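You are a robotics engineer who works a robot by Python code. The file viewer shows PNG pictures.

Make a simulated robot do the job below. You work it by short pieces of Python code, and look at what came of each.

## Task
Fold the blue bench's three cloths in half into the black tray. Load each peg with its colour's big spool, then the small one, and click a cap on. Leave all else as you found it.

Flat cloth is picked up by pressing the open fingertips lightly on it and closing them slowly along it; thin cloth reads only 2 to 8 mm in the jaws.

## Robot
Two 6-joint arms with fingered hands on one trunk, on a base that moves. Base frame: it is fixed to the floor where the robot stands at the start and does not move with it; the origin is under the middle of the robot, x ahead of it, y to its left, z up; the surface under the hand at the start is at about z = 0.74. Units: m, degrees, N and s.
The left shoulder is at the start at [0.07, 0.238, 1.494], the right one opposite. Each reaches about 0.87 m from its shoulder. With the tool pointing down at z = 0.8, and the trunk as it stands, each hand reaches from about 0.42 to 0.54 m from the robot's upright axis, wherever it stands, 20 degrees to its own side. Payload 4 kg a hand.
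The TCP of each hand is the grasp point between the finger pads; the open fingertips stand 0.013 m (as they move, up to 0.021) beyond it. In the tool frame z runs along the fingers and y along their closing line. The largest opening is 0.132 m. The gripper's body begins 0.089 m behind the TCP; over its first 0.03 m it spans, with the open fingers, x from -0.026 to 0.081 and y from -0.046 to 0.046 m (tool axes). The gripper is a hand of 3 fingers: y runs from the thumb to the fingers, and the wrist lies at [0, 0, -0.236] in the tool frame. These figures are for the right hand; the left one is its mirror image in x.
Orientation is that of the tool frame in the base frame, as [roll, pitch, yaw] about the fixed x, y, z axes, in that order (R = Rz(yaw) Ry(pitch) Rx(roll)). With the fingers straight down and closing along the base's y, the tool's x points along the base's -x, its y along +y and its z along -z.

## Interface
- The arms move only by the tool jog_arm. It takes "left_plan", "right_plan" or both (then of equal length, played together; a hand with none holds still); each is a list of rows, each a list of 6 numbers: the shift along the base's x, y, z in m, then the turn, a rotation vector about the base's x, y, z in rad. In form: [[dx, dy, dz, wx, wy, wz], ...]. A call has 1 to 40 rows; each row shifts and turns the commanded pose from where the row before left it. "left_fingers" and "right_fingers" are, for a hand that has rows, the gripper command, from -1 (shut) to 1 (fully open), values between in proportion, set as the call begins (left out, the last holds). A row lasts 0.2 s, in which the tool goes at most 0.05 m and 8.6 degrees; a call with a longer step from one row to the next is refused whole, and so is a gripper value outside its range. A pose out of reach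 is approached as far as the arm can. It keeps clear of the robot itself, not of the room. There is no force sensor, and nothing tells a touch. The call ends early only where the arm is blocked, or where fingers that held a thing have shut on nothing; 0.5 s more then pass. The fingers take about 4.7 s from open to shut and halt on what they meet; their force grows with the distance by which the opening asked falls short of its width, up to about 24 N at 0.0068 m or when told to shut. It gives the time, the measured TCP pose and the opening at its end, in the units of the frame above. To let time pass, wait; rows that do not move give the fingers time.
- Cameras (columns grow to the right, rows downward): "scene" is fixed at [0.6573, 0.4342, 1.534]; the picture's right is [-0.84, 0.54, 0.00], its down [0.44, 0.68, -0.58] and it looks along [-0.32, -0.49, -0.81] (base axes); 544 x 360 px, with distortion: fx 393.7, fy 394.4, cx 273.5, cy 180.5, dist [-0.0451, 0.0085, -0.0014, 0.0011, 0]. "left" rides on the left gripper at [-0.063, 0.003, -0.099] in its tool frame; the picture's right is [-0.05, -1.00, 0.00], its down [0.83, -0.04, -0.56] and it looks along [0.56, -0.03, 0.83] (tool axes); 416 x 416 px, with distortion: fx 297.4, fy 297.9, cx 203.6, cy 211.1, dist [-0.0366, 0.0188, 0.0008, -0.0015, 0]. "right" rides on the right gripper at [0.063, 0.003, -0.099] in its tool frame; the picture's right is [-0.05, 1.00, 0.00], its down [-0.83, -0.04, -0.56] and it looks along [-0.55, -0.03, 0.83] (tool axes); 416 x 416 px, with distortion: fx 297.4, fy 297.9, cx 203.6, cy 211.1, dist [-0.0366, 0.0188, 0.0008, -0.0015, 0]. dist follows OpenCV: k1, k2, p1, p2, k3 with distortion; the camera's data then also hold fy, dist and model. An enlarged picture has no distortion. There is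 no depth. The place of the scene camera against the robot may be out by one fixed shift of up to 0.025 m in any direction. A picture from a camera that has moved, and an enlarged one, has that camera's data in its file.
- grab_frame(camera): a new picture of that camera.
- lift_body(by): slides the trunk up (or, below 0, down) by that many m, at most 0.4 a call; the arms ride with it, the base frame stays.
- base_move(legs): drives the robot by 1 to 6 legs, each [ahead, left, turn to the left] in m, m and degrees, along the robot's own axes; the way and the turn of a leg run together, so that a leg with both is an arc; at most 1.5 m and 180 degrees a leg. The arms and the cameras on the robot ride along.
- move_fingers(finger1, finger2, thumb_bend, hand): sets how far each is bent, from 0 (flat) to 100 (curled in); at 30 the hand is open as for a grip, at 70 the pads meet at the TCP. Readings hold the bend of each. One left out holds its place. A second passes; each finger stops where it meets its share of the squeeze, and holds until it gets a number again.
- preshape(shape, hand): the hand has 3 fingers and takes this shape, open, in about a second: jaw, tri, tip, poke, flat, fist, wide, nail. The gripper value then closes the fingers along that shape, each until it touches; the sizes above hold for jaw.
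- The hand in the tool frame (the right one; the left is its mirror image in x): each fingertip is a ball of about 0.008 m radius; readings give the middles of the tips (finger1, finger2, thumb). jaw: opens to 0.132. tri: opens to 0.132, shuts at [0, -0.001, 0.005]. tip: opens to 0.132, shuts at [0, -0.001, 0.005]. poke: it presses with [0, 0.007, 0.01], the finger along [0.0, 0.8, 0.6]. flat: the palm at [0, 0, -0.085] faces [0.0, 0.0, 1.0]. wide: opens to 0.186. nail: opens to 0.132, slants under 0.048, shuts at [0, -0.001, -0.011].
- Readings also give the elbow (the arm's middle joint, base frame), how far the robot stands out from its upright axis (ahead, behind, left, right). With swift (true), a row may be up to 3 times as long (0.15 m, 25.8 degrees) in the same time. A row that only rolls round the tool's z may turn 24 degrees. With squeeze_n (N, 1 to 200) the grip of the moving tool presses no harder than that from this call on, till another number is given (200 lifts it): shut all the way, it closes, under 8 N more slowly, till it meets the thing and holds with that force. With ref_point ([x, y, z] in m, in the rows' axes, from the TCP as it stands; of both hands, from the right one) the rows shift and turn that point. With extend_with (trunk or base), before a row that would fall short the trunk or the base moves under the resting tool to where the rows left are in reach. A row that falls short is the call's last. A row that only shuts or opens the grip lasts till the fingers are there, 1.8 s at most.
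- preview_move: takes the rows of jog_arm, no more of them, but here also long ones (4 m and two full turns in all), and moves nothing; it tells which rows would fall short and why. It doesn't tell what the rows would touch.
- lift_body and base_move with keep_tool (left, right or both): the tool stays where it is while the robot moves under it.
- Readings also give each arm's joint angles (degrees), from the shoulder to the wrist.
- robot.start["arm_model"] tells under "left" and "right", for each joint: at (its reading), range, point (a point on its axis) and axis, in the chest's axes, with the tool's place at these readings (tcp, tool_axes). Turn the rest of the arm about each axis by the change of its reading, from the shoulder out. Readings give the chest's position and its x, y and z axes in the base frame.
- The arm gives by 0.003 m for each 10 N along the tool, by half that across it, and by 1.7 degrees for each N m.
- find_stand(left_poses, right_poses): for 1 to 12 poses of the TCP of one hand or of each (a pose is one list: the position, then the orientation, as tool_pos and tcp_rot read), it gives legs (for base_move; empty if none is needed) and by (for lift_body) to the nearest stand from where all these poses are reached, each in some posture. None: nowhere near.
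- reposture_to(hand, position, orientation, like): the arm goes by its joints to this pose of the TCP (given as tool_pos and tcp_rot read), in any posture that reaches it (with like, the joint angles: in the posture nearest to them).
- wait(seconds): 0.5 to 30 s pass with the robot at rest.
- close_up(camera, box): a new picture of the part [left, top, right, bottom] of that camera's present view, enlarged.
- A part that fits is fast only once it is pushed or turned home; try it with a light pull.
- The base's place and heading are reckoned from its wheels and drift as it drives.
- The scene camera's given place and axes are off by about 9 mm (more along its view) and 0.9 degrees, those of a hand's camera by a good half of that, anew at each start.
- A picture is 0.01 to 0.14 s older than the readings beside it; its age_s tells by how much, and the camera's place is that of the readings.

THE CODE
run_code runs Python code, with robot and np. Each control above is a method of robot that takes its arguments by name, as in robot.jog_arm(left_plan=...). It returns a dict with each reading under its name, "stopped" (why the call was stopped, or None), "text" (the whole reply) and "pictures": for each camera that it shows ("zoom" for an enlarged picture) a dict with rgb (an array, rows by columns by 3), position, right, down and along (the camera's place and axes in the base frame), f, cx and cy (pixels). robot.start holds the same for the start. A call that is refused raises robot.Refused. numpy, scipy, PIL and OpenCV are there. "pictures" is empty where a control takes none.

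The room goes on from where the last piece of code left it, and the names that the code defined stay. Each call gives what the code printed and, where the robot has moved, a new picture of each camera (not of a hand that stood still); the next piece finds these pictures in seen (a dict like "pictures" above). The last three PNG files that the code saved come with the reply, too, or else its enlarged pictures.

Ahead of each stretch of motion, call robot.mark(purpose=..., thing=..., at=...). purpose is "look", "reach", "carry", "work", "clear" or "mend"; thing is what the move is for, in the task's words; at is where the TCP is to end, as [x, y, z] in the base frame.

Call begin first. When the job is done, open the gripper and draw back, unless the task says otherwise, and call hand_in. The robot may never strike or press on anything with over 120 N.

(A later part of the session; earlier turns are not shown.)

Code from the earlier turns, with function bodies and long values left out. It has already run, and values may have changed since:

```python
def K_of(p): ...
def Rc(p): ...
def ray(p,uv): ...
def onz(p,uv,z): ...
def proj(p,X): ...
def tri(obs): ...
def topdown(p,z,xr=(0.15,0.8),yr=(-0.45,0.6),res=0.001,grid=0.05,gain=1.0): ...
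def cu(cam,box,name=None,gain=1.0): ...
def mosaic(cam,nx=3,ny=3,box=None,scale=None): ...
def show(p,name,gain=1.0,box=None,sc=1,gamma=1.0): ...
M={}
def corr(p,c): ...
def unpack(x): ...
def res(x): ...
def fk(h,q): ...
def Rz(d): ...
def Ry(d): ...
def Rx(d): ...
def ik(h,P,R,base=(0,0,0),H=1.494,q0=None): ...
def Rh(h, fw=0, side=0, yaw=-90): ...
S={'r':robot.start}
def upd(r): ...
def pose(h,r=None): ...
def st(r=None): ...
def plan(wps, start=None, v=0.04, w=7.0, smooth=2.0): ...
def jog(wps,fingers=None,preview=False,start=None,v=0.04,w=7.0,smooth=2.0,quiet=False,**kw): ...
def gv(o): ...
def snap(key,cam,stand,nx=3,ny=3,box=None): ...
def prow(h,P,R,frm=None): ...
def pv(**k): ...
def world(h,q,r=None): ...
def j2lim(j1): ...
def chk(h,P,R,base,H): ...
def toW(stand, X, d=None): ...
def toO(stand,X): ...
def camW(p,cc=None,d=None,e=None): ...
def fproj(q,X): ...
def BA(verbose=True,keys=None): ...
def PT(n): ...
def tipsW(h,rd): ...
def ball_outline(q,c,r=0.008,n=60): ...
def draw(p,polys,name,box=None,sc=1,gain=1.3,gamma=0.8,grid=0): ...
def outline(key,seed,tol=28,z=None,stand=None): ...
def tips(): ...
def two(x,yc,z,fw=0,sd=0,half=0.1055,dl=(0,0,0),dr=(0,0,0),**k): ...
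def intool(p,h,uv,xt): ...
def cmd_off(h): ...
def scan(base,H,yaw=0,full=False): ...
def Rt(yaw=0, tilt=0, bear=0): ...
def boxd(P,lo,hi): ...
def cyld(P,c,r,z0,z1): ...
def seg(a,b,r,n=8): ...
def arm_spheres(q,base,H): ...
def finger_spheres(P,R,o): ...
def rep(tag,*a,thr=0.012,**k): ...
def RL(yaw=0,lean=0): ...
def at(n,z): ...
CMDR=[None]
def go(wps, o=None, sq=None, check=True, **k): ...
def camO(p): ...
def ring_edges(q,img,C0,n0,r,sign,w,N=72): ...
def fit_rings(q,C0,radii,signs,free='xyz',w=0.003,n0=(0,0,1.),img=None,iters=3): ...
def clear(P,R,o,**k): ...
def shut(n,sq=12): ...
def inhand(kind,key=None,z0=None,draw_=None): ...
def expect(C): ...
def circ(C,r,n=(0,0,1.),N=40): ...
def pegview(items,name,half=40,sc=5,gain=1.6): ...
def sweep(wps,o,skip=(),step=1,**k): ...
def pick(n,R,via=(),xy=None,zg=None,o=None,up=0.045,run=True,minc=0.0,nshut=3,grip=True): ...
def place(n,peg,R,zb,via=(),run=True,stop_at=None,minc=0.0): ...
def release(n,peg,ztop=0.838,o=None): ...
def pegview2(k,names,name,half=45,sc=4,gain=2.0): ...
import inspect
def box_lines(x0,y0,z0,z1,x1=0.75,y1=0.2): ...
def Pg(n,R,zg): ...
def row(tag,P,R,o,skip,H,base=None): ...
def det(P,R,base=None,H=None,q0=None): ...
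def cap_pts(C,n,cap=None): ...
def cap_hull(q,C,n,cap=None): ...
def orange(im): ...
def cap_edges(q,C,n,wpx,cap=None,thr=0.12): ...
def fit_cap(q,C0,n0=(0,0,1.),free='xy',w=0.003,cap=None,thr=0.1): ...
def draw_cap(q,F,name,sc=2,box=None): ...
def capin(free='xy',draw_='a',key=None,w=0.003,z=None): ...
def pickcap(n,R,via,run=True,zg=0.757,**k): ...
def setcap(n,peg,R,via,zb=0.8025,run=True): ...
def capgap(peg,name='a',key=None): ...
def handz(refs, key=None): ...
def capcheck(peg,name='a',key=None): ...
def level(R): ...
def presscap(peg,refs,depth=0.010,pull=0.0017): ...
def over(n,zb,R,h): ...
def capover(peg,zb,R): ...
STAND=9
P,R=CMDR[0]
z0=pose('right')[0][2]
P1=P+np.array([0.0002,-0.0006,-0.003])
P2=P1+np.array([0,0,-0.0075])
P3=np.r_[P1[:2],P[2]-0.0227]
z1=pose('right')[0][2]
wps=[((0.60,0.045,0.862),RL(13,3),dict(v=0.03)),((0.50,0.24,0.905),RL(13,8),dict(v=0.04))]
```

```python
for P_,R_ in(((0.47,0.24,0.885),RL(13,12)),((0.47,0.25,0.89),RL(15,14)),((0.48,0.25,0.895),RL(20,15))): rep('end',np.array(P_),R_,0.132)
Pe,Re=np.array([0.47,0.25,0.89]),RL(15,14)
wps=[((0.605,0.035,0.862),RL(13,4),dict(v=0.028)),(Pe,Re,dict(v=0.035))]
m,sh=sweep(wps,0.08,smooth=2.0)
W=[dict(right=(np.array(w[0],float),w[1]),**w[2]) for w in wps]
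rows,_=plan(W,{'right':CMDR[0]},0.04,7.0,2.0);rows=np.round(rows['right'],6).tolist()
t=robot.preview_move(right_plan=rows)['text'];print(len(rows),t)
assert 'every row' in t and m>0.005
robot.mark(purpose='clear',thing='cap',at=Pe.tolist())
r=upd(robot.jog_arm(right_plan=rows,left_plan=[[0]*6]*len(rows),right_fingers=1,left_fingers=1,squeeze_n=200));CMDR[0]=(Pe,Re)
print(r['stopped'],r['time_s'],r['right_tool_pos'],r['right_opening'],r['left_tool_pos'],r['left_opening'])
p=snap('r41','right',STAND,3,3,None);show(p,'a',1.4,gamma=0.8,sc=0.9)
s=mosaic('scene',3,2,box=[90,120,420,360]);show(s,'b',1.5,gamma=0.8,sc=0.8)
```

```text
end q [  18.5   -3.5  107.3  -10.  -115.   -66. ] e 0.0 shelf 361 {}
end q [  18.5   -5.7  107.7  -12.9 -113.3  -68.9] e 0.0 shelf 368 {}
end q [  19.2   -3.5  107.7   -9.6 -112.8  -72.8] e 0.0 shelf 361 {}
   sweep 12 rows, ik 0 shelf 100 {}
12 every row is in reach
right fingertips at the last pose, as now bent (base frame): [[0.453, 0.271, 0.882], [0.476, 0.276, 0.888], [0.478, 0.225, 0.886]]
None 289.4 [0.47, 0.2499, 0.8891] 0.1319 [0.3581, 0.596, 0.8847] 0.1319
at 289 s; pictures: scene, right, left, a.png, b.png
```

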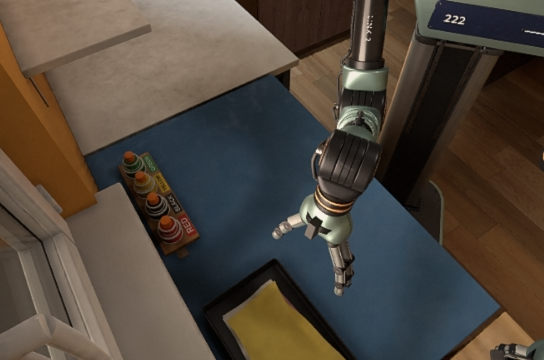

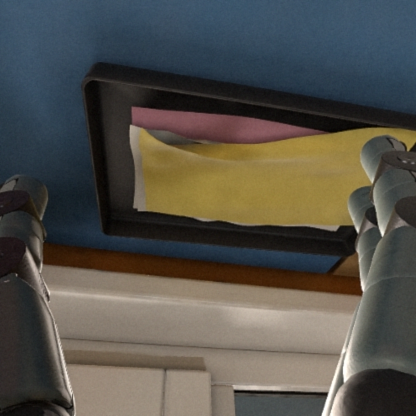

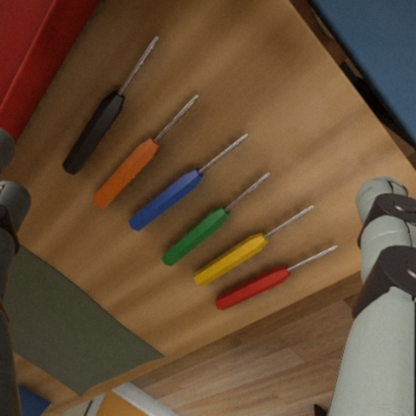

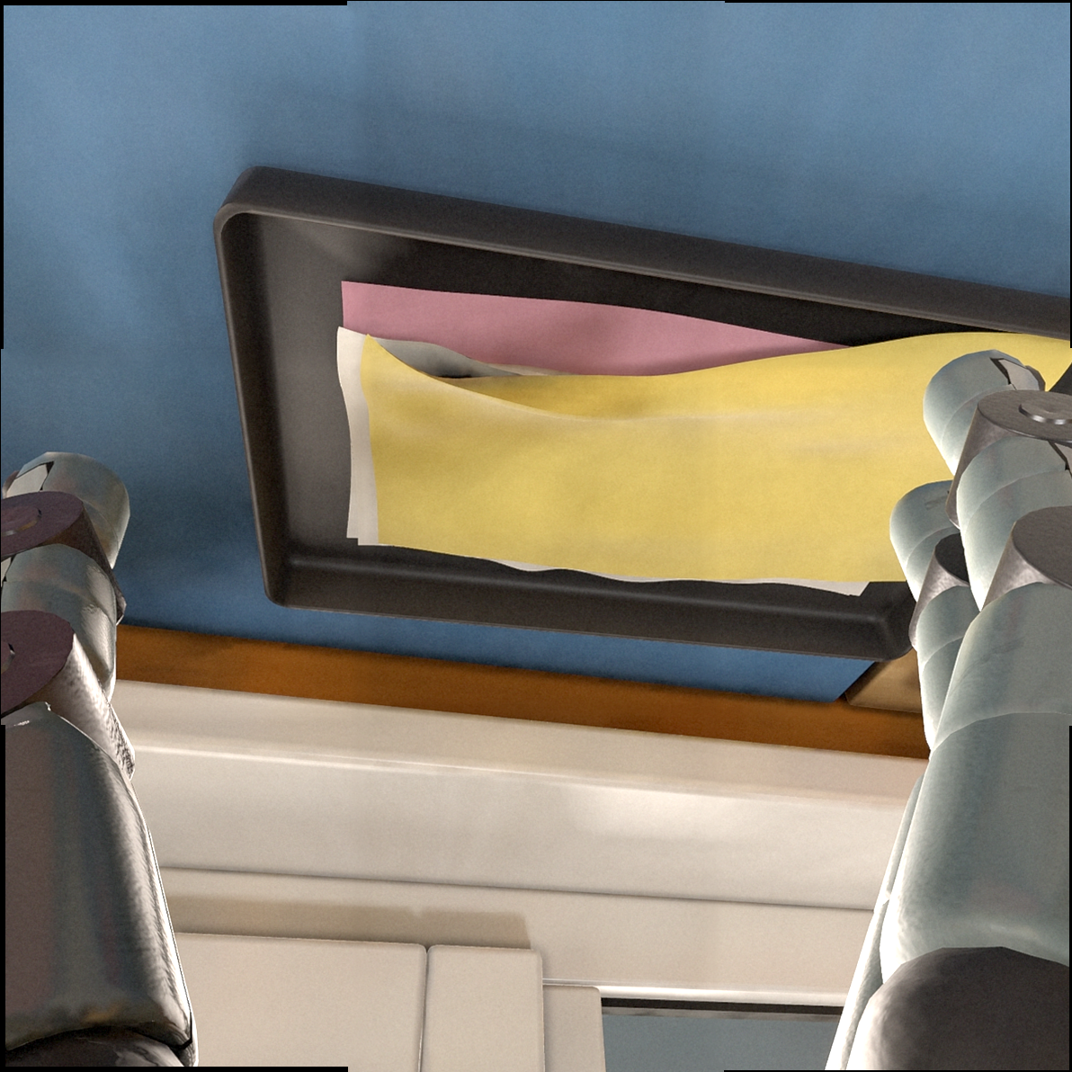

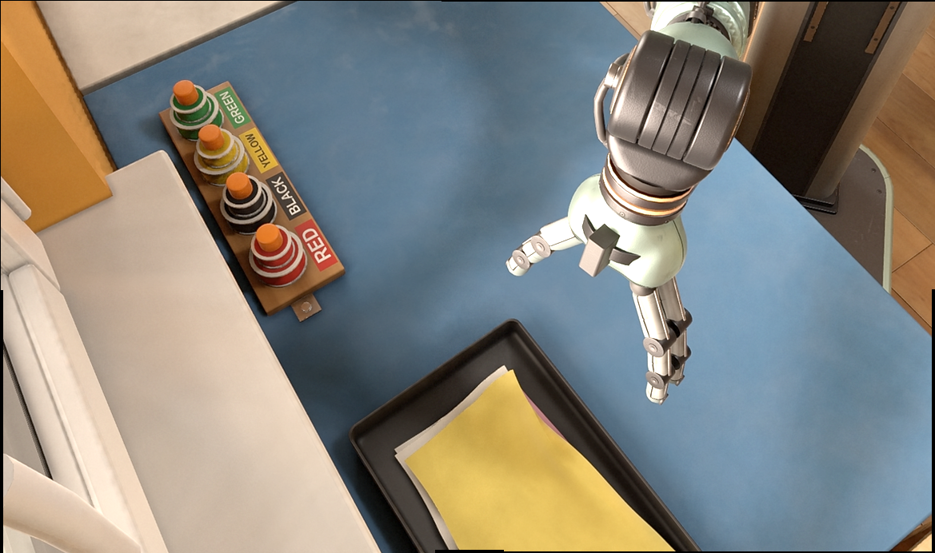

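```python
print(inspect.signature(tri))
q41,q40,q38=camO(M['r41']),camO(M['r40']),camO(M['r38'])
def tri2(L):
    A=np.zeros((3,3));b=np.zeros(3)
    for q_,uv in L:
        v=ray(q_,np.array([uv],float))[0];v=v/np.linalg.norm(v);N=np.eye(3)-np.outer(v,v);A+=N;b+=N@np.array(q_['position'])
    X=np.linalg.solve(A,b);return X,[np.round(fproj(q_,X[None])[0]-uv,1) for q_,uv in L]
print('yellow fold end',tri2([(q41,np.array([368,335])/0.9),(q40,np.array([272,248])/1.3)]))
print('white fold end',tri2([(q41,np.array([339,327])/0.9),(q40,np.array([214,222])/1.3)]))
print('pink fold end',tri2([(q41,np.array([342,282])/0.9),(q40,np.array([231,108])/1.3)]))
print('yellow far corner',tri2([(q41,np.array([379,545])/0.9),(q40,np.array([298,469])/1.3)]))
print('white far corner',tri2([(q41,np.array([359,545])/0.9),(q40,np.array([262,467])/1.3)]))
z1=mosaic('right',2,1,box=[110,90,416,250]);show(z1,'a',1.3,gamma=0.9,sc=1.2)
s2=mosaic('scene',1,1,box=[195,250,365,360]);show(s2,'b',1.4,gamma=0.9,sc=1.8)
s3=mosaic('scene',1,1,box=[105,140,215,260]);show(s3,'c',1.5,gamma=0.9,sc=2)
```

```text
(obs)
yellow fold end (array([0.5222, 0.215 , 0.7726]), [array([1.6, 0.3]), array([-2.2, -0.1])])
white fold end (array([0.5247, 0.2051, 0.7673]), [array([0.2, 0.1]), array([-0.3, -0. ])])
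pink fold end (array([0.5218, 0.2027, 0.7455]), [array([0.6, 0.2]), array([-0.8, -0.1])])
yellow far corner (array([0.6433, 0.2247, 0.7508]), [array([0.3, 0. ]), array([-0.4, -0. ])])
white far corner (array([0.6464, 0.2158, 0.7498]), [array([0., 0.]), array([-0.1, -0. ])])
at 289 s; pictures: a.png, b.png, c.png
```

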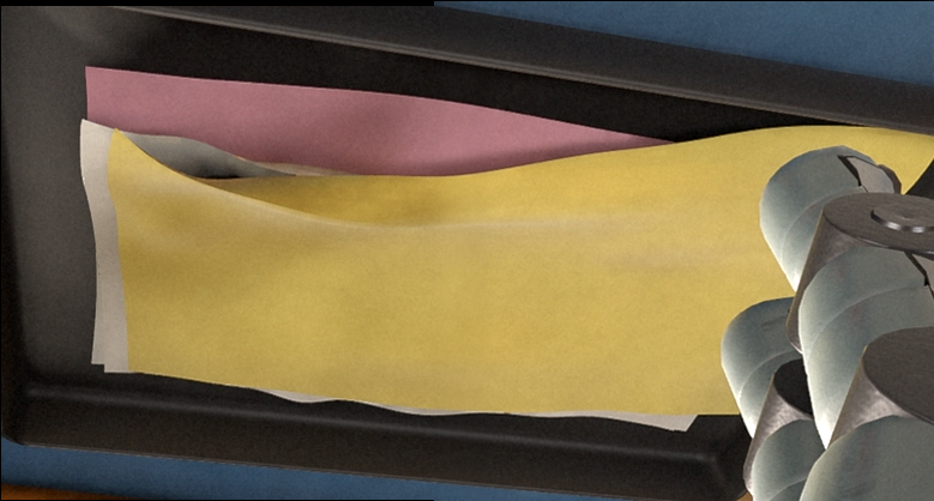

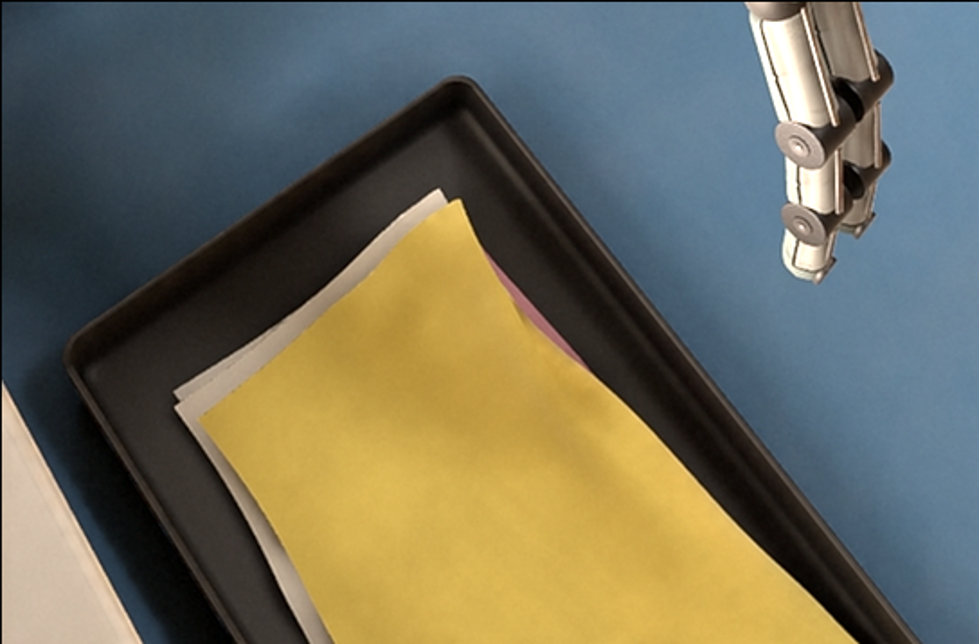

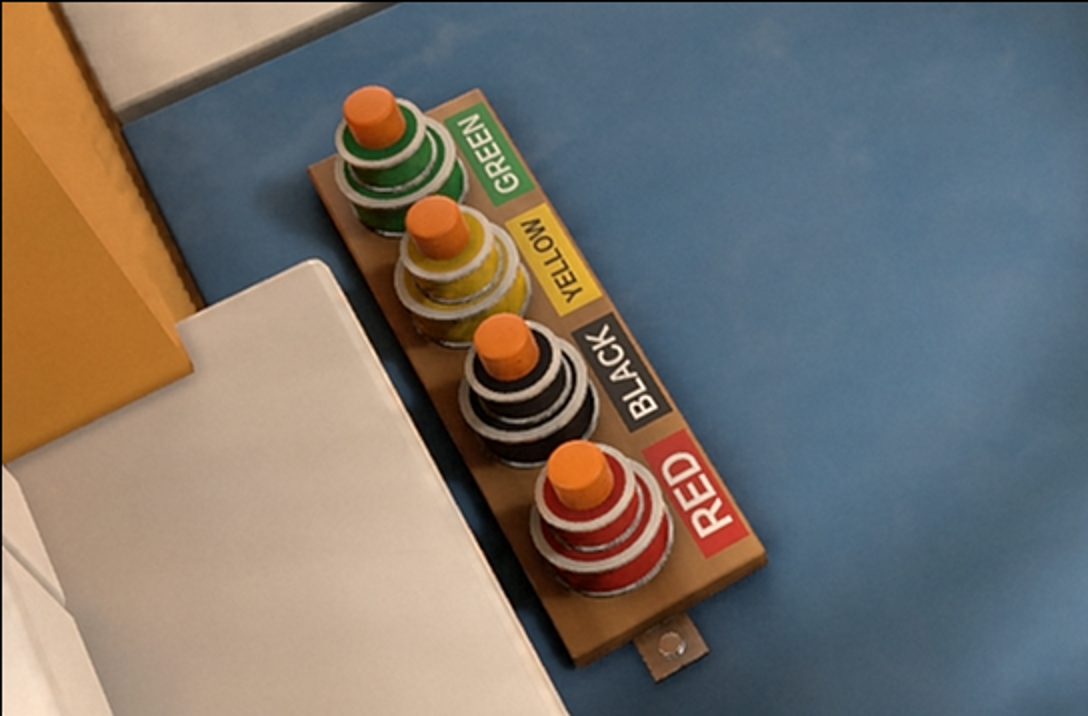

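Request:
hand_in()

```text
Handed in.
```

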